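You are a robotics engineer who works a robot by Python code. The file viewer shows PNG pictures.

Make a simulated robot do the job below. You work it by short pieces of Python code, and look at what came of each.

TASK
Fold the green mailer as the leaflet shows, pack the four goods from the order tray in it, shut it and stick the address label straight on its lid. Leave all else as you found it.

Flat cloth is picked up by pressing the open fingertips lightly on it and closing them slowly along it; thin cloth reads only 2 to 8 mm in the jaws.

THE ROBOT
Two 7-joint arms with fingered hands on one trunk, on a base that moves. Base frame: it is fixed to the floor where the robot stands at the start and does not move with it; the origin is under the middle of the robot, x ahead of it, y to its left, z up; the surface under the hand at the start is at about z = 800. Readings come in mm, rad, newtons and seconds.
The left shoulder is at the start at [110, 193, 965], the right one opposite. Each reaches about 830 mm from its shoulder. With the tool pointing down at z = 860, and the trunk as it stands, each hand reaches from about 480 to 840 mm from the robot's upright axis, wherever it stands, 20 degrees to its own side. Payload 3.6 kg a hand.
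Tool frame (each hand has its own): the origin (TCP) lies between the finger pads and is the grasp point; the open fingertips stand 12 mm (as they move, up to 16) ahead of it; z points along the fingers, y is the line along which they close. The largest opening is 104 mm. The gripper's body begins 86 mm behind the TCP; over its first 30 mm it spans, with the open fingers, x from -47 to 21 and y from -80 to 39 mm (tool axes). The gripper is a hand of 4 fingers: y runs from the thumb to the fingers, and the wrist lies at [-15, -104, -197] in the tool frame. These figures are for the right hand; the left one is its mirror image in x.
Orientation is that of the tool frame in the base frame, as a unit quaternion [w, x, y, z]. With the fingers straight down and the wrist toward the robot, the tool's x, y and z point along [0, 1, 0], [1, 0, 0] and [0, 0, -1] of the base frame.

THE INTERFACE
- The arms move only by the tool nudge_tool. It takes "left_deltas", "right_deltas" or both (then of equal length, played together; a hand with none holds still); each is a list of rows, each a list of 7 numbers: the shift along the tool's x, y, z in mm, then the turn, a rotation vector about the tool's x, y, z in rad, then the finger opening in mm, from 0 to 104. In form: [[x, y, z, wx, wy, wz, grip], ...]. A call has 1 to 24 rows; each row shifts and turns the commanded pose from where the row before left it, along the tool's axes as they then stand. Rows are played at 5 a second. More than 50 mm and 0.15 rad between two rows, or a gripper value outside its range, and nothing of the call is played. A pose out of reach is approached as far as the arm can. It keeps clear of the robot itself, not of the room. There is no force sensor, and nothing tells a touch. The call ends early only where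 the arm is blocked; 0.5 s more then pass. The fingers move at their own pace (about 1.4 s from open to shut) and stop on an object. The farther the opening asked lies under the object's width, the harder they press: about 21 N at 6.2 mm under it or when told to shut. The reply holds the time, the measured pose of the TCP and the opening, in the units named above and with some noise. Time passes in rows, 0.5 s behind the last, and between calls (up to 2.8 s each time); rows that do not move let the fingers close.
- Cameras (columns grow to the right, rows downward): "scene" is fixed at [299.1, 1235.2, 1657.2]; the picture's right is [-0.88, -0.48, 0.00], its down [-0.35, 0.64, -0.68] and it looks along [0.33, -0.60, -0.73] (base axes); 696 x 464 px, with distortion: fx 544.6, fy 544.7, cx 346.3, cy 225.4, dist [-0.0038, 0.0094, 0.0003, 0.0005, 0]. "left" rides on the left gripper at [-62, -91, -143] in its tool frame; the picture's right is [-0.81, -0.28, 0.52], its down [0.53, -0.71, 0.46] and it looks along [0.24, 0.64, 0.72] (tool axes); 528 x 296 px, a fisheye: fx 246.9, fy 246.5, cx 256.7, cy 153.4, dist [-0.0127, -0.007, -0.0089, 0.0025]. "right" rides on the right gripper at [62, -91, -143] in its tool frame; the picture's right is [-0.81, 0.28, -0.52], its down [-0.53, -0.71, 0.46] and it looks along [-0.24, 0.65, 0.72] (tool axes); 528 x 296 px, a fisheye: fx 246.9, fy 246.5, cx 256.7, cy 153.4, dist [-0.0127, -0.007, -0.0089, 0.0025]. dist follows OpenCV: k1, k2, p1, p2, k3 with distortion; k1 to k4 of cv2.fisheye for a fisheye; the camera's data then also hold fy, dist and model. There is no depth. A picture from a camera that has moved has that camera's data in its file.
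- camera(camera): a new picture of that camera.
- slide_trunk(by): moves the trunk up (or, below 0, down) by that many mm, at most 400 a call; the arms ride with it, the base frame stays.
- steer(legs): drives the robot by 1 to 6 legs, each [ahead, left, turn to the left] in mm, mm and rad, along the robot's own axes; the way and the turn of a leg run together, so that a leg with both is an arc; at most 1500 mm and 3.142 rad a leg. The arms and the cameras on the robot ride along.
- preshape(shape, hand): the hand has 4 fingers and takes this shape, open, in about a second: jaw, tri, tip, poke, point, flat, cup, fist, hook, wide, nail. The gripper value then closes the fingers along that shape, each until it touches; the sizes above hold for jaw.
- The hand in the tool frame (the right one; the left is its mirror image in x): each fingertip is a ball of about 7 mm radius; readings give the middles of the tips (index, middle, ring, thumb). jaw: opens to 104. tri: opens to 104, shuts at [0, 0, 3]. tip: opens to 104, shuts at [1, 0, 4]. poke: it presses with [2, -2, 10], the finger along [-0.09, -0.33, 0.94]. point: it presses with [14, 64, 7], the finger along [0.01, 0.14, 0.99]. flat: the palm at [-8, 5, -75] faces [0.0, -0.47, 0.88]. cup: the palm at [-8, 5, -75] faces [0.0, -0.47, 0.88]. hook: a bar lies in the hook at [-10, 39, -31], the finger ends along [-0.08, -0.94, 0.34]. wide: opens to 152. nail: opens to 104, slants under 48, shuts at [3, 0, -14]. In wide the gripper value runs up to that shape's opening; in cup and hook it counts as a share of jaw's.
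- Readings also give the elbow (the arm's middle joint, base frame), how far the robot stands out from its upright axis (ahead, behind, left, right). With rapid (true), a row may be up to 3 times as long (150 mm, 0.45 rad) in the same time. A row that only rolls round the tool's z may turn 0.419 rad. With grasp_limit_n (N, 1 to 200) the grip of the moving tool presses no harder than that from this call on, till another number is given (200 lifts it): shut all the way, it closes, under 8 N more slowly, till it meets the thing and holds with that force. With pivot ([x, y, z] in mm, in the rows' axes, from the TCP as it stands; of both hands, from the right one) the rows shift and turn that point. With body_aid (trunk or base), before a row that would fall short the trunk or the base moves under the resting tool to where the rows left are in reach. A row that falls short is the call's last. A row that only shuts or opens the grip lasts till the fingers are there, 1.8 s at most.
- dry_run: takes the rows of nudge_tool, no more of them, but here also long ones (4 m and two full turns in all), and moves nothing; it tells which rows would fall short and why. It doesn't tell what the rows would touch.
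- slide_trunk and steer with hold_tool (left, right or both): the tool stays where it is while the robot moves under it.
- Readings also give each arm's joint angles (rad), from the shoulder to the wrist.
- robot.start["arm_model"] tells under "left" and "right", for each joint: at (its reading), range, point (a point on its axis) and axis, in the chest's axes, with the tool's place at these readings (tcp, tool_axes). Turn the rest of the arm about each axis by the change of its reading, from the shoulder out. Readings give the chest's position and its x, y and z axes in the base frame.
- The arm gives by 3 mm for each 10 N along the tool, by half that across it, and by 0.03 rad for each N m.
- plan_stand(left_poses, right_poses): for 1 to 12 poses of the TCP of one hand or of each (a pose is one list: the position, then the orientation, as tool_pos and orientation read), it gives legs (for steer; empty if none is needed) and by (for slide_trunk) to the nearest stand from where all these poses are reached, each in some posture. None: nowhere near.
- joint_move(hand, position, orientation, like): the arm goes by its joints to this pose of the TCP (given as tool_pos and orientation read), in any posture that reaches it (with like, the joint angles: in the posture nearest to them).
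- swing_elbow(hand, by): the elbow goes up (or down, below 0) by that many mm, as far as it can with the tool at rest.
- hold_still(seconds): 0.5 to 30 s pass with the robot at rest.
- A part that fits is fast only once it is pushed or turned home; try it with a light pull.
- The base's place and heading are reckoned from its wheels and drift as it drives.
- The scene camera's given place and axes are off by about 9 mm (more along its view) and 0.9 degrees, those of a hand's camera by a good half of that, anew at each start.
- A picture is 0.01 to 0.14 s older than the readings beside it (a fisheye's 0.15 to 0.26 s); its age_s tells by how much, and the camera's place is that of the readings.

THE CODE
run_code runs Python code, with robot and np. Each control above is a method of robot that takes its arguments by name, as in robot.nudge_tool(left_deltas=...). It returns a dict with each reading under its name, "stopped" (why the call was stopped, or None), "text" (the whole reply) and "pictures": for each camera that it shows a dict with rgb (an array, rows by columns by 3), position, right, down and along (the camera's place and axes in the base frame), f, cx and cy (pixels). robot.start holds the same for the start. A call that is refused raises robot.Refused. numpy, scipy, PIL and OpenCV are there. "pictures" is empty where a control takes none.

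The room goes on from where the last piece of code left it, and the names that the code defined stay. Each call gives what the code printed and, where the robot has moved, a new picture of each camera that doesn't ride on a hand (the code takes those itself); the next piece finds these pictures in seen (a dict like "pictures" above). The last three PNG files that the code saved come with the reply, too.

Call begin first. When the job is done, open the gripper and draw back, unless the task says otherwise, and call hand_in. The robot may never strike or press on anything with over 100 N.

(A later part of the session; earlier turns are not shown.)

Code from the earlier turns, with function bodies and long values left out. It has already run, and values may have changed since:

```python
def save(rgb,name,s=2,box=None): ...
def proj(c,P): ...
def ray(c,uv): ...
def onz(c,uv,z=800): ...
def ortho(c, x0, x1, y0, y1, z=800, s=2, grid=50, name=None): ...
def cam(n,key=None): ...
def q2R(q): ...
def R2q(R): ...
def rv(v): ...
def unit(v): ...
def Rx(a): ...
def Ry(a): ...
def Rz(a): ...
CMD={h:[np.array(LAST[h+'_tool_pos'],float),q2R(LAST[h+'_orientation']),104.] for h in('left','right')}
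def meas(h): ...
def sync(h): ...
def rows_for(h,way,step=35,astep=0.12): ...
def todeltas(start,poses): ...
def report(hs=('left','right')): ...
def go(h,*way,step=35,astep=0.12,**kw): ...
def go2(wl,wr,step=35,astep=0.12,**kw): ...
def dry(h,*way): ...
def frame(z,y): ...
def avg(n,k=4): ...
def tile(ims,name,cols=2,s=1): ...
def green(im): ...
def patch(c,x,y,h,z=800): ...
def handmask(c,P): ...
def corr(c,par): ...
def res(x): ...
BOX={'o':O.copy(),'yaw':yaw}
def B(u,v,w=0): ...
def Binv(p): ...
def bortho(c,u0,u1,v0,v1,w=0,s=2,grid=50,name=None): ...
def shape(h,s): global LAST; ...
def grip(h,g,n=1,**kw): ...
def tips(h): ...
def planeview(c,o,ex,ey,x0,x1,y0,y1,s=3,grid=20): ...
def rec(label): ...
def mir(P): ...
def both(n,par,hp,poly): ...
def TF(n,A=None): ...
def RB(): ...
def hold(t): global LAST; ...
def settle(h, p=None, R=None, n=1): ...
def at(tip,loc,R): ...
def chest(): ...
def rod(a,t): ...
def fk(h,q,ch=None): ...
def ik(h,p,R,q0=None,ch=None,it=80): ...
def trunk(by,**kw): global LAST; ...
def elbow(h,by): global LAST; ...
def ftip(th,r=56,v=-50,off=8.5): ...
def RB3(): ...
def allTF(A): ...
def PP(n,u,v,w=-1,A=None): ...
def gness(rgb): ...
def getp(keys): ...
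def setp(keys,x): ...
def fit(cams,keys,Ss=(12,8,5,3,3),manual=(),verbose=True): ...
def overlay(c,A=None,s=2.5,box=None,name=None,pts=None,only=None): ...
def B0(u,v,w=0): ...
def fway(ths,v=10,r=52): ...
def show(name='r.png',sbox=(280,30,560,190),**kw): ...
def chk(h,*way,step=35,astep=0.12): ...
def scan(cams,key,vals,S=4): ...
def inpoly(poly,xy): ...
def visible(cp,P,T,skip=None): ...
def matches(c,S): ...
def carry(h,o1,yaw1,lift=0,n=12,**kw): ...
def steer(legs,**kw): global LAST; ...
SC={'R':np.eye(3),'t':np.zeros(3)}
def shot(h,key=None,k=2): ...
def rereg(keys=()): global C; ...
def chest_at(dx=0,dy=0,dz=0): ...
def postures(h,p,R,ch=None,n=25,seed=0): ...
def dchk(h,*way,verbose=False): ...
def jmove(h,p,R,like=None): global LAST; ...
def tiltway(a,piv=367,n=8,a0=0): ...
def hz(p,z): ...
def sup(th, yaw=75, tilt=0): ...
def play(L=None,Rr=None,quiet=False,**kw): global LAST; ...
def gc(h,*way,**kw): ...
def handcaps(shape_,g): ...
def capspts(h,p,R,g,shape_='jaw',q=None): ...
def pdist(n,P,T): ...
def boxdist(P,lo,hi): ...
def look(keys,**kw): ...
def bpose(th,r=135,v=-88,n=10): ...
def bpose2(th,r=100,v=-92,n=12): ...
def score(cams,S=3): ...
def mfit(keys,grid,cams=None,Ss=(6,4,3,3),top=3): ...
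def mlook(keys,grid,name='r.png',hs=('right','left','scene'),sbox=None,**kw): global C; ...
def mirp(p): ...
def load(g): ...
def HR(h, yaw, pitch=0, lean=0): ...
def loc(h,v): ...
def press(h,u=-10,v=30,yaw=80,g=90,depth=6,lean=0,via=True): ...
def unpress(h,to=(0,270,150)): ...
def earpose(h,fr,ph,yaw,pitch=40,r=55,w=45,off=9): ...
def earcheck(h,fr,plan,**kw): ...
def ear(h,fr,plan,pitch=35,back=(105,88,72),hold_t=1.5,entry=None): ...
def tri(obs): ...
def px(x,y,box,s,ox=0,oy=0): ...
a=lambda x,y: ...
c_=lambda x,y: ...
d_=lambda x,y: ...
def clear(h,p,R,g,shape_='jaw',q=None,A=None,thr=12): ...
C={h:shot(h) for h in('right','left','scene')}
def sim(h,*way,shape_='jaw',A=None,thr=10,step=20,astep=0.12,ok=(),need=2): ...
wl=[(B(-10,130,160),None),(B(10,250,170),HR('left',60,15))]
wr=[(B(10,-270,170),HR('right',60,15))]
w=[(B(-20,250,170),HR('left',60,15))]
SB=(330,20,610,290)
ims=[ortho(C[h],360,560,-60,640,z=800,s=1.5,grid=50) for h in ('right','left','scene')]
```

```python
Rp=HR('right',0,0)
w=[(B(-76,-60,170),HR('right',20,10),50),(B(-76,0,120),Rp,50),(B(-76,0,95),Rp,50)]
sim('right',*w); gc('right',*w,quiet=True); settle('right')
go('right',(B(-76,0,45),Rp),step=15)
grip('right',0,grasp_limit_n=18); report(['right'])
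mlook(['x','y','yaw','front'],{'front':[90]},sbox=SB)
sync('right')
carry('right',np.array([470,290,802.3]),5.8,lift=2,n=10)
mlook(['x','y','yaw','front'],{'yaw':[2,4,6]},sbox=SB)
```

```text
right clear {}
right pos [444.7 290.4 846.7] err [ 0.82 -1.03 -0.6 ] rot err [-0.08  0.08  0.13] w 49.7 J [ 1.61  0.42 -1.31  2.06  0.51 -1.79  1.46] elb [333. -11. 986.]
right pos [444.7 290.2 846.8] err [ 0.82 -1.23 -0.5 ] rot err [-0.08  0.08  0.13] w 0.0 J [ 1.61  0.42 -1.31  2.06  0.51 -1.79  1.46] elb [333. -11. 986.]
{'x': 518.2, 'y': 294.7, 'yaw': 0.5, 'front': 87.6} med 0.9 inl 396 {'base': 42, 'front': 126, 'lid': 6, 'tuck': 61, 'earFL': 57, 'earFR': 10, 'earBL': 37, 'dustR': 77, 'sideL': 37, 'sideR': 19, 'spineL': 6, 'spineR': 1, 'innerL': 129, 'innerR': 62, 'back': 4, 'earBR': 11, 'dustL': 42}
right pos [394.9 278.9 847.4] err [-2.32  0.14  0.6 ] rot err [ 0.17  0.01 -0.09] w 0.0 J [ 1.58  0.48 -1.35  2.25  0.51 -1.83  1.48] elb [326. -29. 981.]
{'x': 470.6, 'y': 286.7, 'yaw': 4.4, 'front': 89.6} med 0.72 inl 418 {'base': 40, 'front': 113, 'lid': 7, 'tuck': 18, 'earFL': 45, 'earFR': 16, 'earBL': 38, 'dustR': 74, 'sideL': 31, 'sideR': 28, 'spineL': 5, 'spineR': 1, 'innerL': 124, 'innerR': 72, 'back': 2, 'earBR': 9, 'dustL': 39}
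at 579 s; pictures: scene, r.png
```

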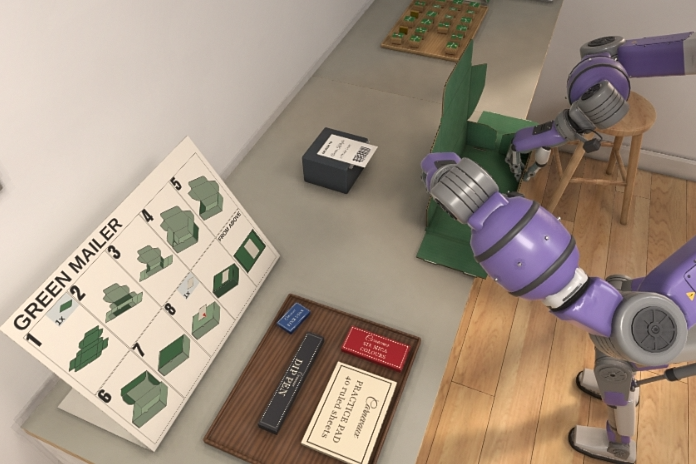

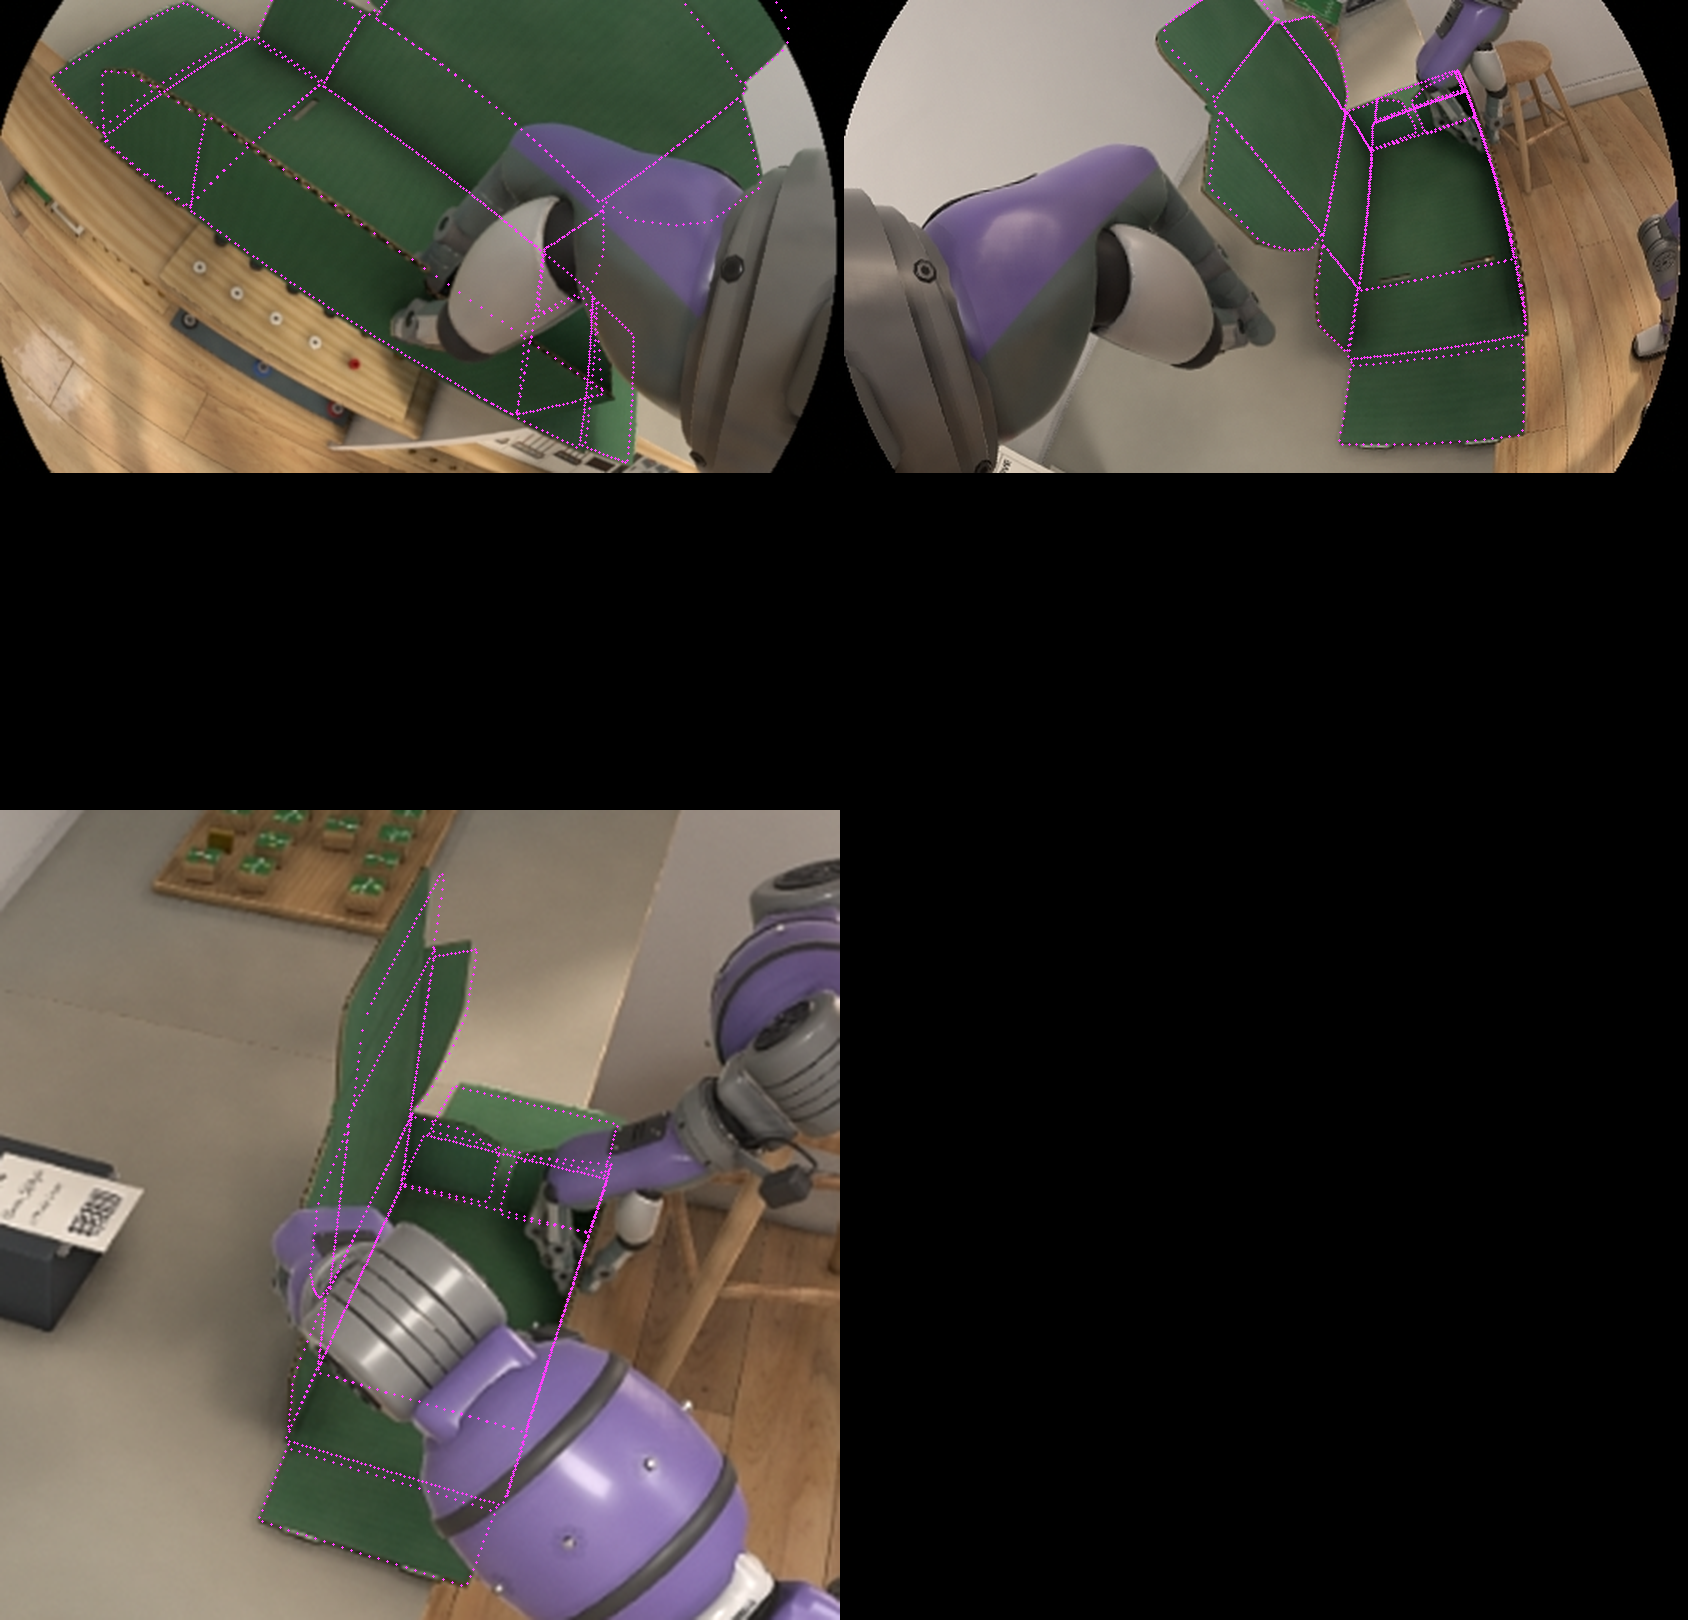

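```python
grip('right',50,grasp_limit_n=200); sync('right')
go('right',(CMD['right'][0]+[0,0,70],None),step=20,quiet=True)
w=[(B(-60,-60,160),HR('right',20,10),90),(B(-20,-200,170),HR('right',60,15))]
sim('right',*w); gc('right',*w,quiet=True)
mlook(['x','y','yaw','front','back','earFR','earBR','dustR'],{'yaw':[3,4.5,6]},sbox=SB)
```

```text
right clear {}
{'x': 470.0, 'y': 285.5, 'yaw': 4.8, 'front': 89.2, 'back': 85.9, 'earFR': 93.0, 'earBR': 91.5, 'dustR': 19.5} med 0.71 inl 685 {'base': 98, 'front': 160, 'back': 13, 'lid': 16, 'tuck': 116, 'earFL': 39, 'earFR': 34, 'earBL': 47, 'earBR': 34, 'dustL': 76, 'dustR': 74, 'sideL': 31, 'sideR': 37, 'spineR': 1, 'innerL': 116, 'innerR': 74, 'spineL': 3}
at 592 s; pictures: scene, r.png
```

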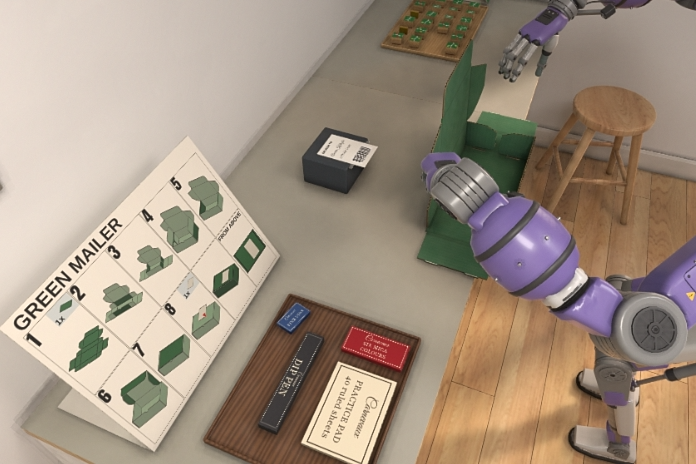

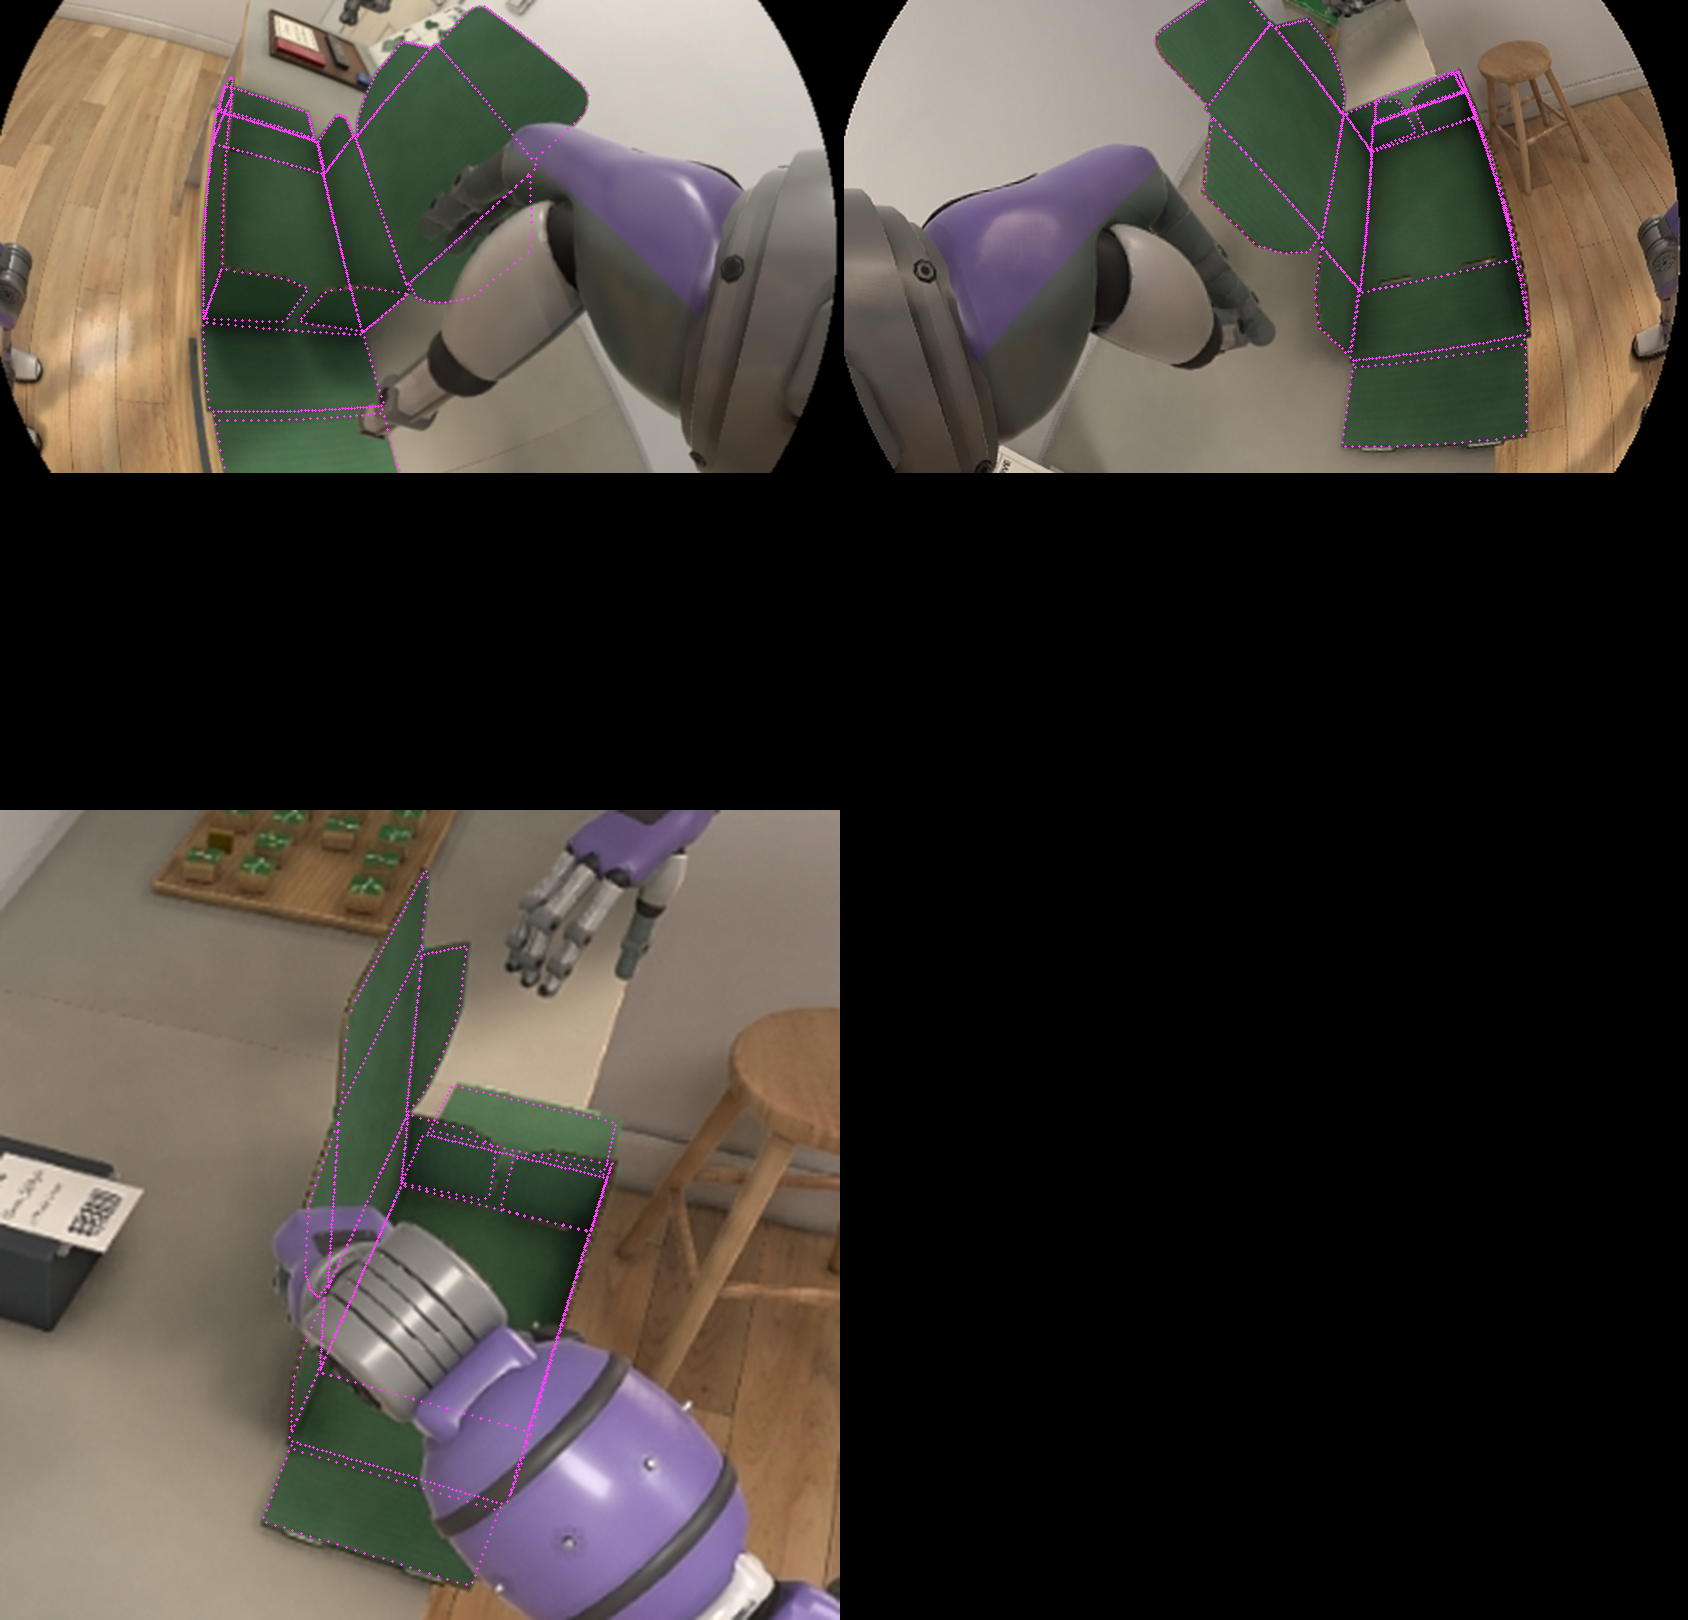

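```python
press('right',u=-5,v=28,yaw=80,g=90)
mlook(['x','y','yaw','front','back'],{'yaw':[BOX['yaw']]},sbox=SB)
ear('left',True,[(-15,62),(30,66),(60,76),(90,85),(122,95)])
```

```text
right clear {}
right pos [468.1 258.1 813.4] err [0.76 0.9  5.3 ] rot err [ 0.9  -0.38 -0.1 ] w 90.4 J [ 1.73  0.71 -1.41  1.72  1.56 -0.91 -0.49] elb [ 317.  -91. 1033.]
[[ -0.87  24.24   5.9 ]
 [-13.75 -79.43   6.43]]
{'x': 470.1, 'y': 285.3, 'yaw': 5.0, 'front': 89.7, 'back': 86.0} med 0.59 inl 494 {'front': 91, 'lid': 14, 'earBL': 48, 'dustL': 76, 'sideL': 19, 'sideR': 20, 'spineL': 4, 'innerL': 114, 'base': 59, 'back': 2, 'tuck': 75, 'earFL': 20, 'earFR': 23, 'earBR': 5, 'dustR': 65, 'innerR': 35}
left clear {}
left pos [439.  380.3 850. ] err [ 0.54 -1.66  1.14] rot err [-0.02 -0.14 -0.03] w 0.0 J [ 1.13  0.6  -0.49  1.47  1.97 -1.41 -1.31] elb [169. 627. 918.]
{'x': 471.3, 'y': 283.7, 'yaw': 5.1, 'earFL': 111.0, 'front': 90.4} med 0.91 inl 337 {'base': 49, 'front': 163, 'lid': 14, 'earFL': 26, 'earBL': 42, 'dustL': 63, 'sideL': 26, 'spineL': 1, 'innerL': 45, 'back': 4, 'tuck': 93, 'earFR': 23, 'earBR': 4, 'dustR': 33, 'innerR': 29, 'sideR': 12}
{'x': 471.2, 'y': 283.4, 'yaw': 5.1, 'earFL': 84.4, 'front': 90.3, 'back': 86.1} med 0.71 inl 499 {'base': 86, 'front': 203, 'lid': 15, 'earFL': 26, 'earBL': 52, 'dustL': 62, 'sideL': 37, 'spineL': 2, 'innerL': 44, 'tuck': 88, 'earFR': 26, 'dustR': 65, 'sideR': 24, 'spineR': 1, 'innerR': 40, 'back': 2, 'earBR': 2}
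at 629 s; pictures: scene, l.png, r.png
```

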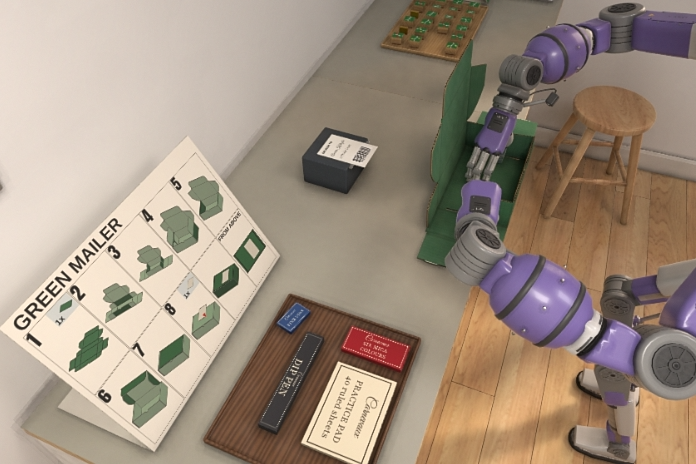

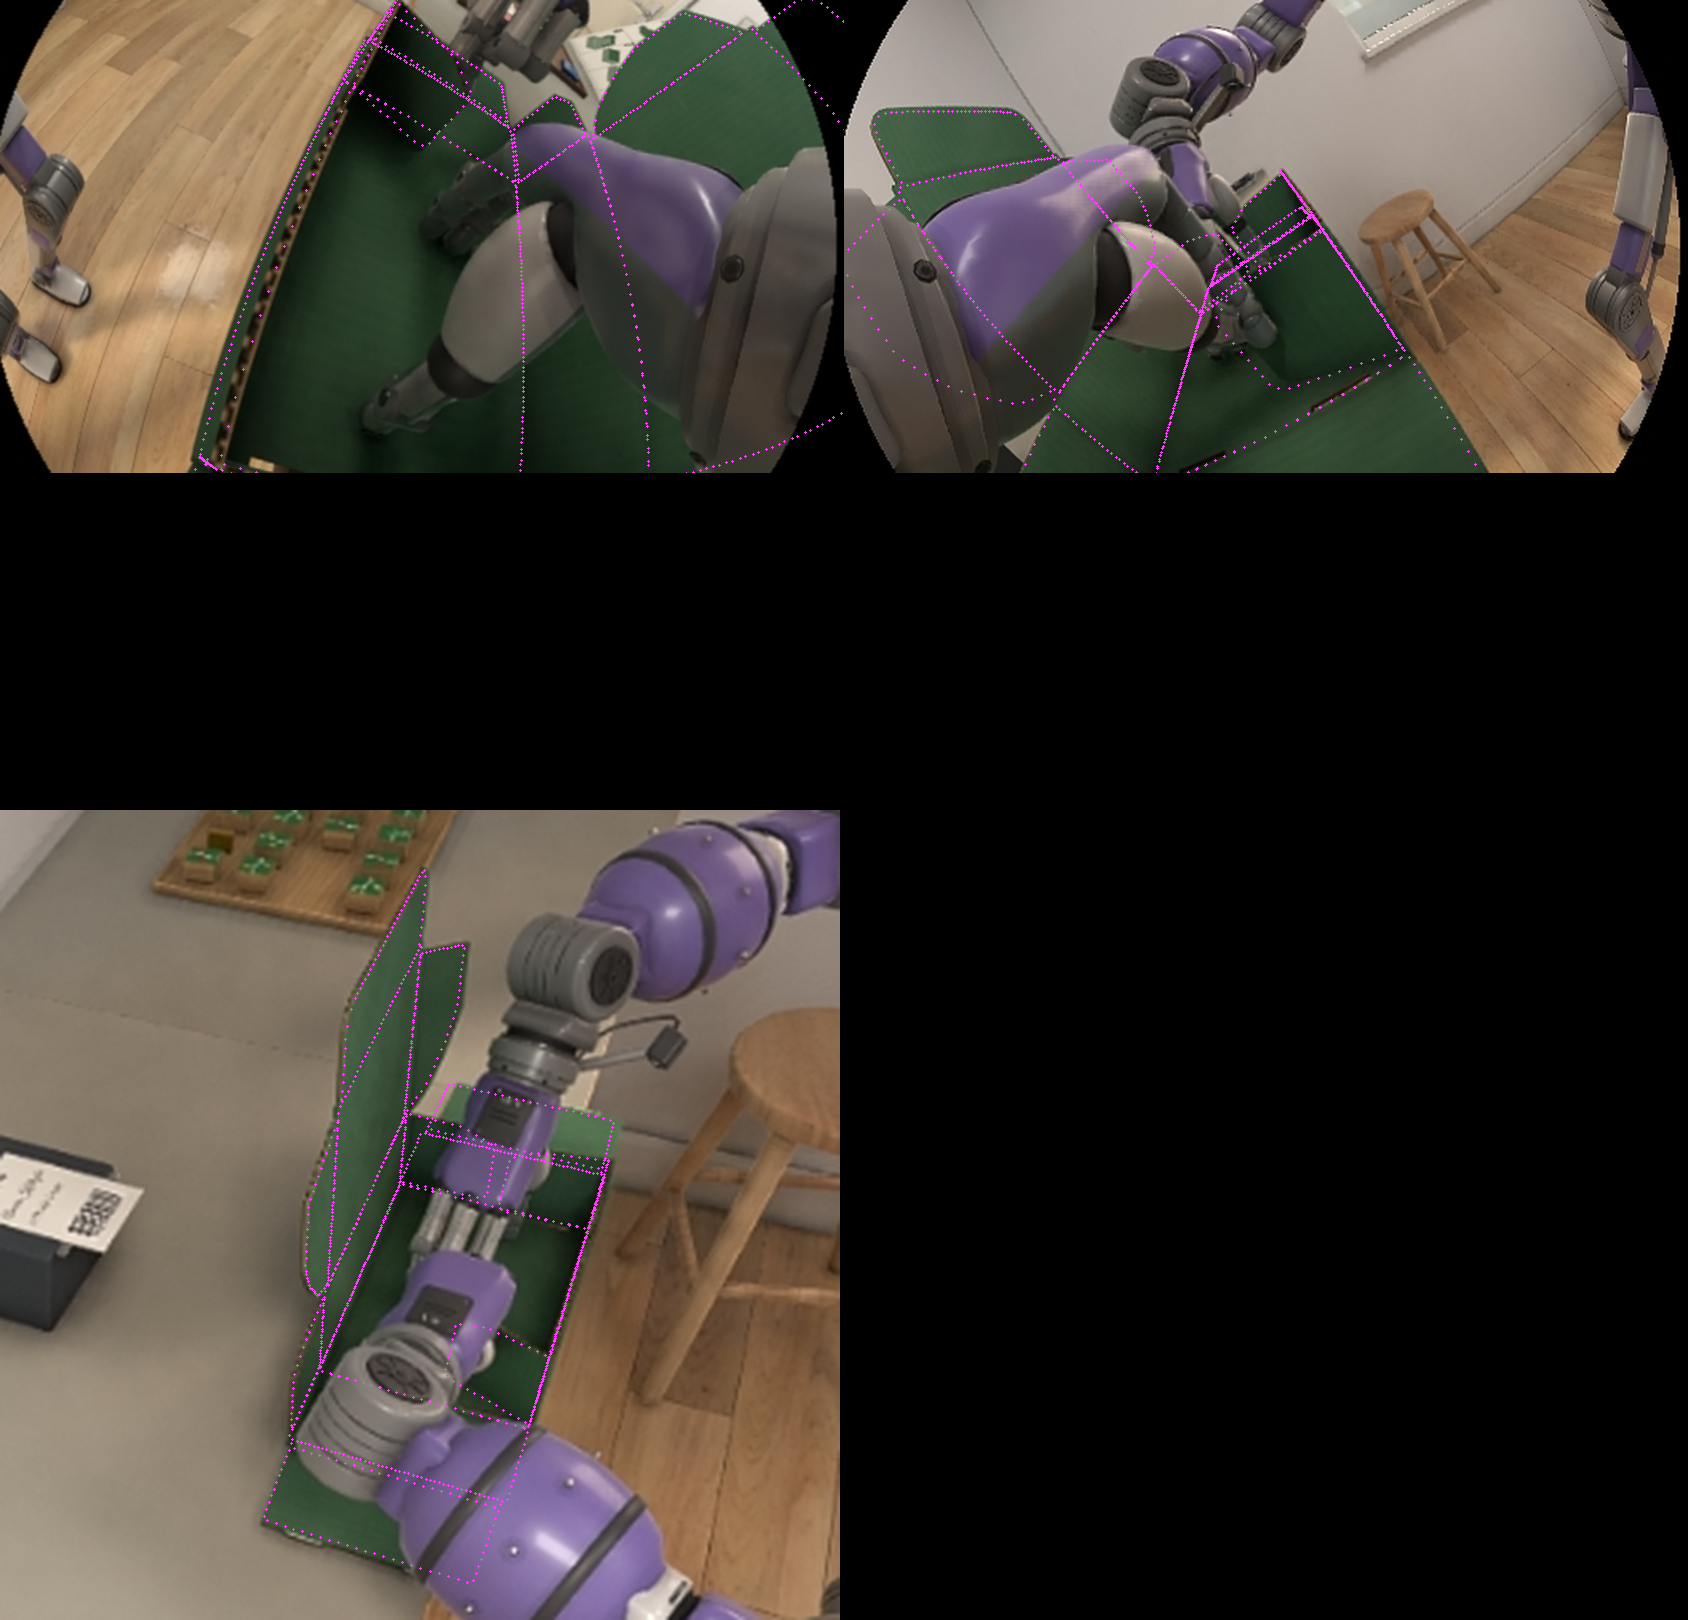

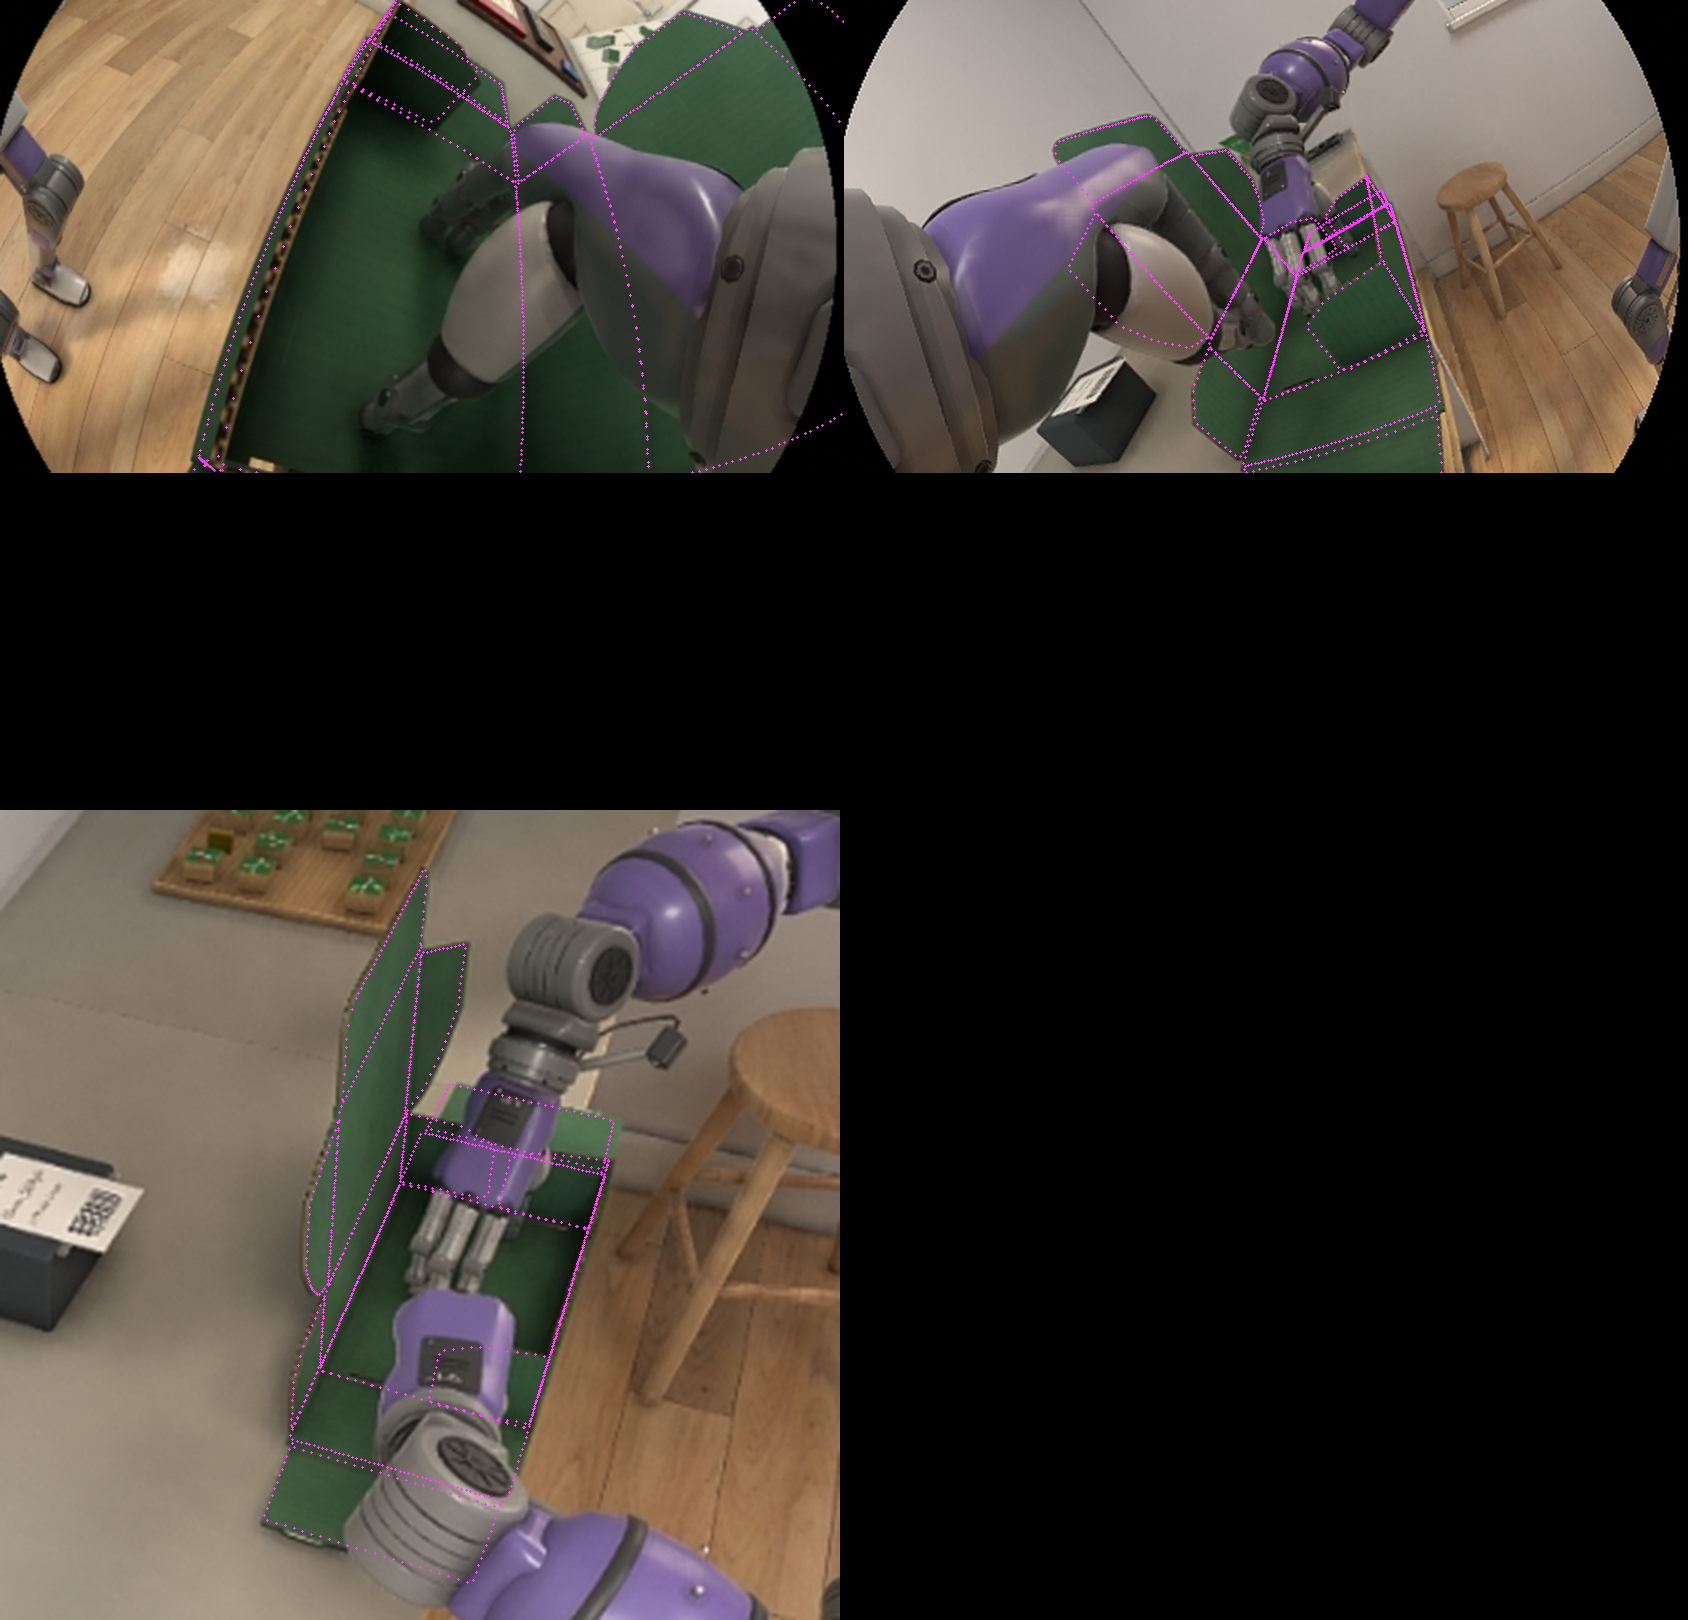

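```python
ear('left',True,[(68,80),(90,85),(129,95)],hold_t=0.5)
ear('left',False,[(-15,88),(30,85),(60,80),(90,72),(127,65)],entry=[(B(20,240,130),HR('left',85,35),0)],hold_t=0.5)
```

```text
left clear {}
left pos [435.4 377.3 849. ] err [-1.51  3.66  0.14] rot err [ 0.09 -0.07 -0.31] w 0.0 J [ 1.12  0.6  -0.49  1.48  1.97 -1.41 -1.31] elb [171. 625. 915.]
{'x': 471.2, 'y': 283.2, 'yaw': 5.0, 'earFL': 118.1, 'front': 89.3} med 0.81 inl 341 {'base': 28, 'front': 145, 'lid': 16, 'earFL': 25, 'earBL': 41, 'dustL': 62, 'sideL': 14, 'spineL': 2, 'innerL': 48, 'tuck': 94, 'earFR': 24, 'earBR': 6, 'innerR': 29, 'back': 3, 'dustR': 32, 'sideR': 7}
{'x': 470.4, 'y': 284.3, 'yaw': 5.0, 'earFL': 88.5, 'front': 88.1, 'back': 85.9} med 0.58 inl 519 {'lid': 15, 'earFL': 22, 'earBL': 55, 'dustL': 63, 'sideL': 25, 'sideR': 16, 'spineL': 4, 'innerL': 43, 'base': 66, 'front': 122, 'tuck': 87, 'earFR': 30, 'dustR': 64, 'spineR': 1, 'innerR': 39, 'back': 4, 'earBR': 2}
left clear {('earBL', 'f0'): (4, 13), ('earBL', 't0'): (5, 13), ('earBL', 'th'): (10, 13)}
left 19 rows: left hand would fall short: row 8 (row 8: the arm is stretched; short by 12.0 mm and 0.0 rad; another posture of the arm reaches the last pose; with body_aid the robot looks for a place from which the rows are in reach)
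Traceback (most recent call last):
  File "code93", line 2, in <module>
    ear('left',False,[(-15,88),(30,85),(60,80),(90,72),(127,65)],entry=[(B(20,240,130),HR('left',85,35),0)],hold_t=0.5)
    ~~~^^^^^^^^^^^^^^^^^^^^^^^^^^^^^^^^^^^^^^^^^^^^^^^^^^^^^^^^^^^^^^^^^^^^^^^^^^^^^^^^^^^^^^^^^^^^^^^^^^^^^^^^^^^^^^^^
  File "code76", line 8, in ear
    sim(h,*w0,shape_='tip'); assert dchk(h,*w0,*w1[::3],w1[-1])
                                    ~~~~^^^^^^^^^^^^^^^^^^^^^^^
AssertionError
at 647 s; pictures: scene, l.png, r.png
```

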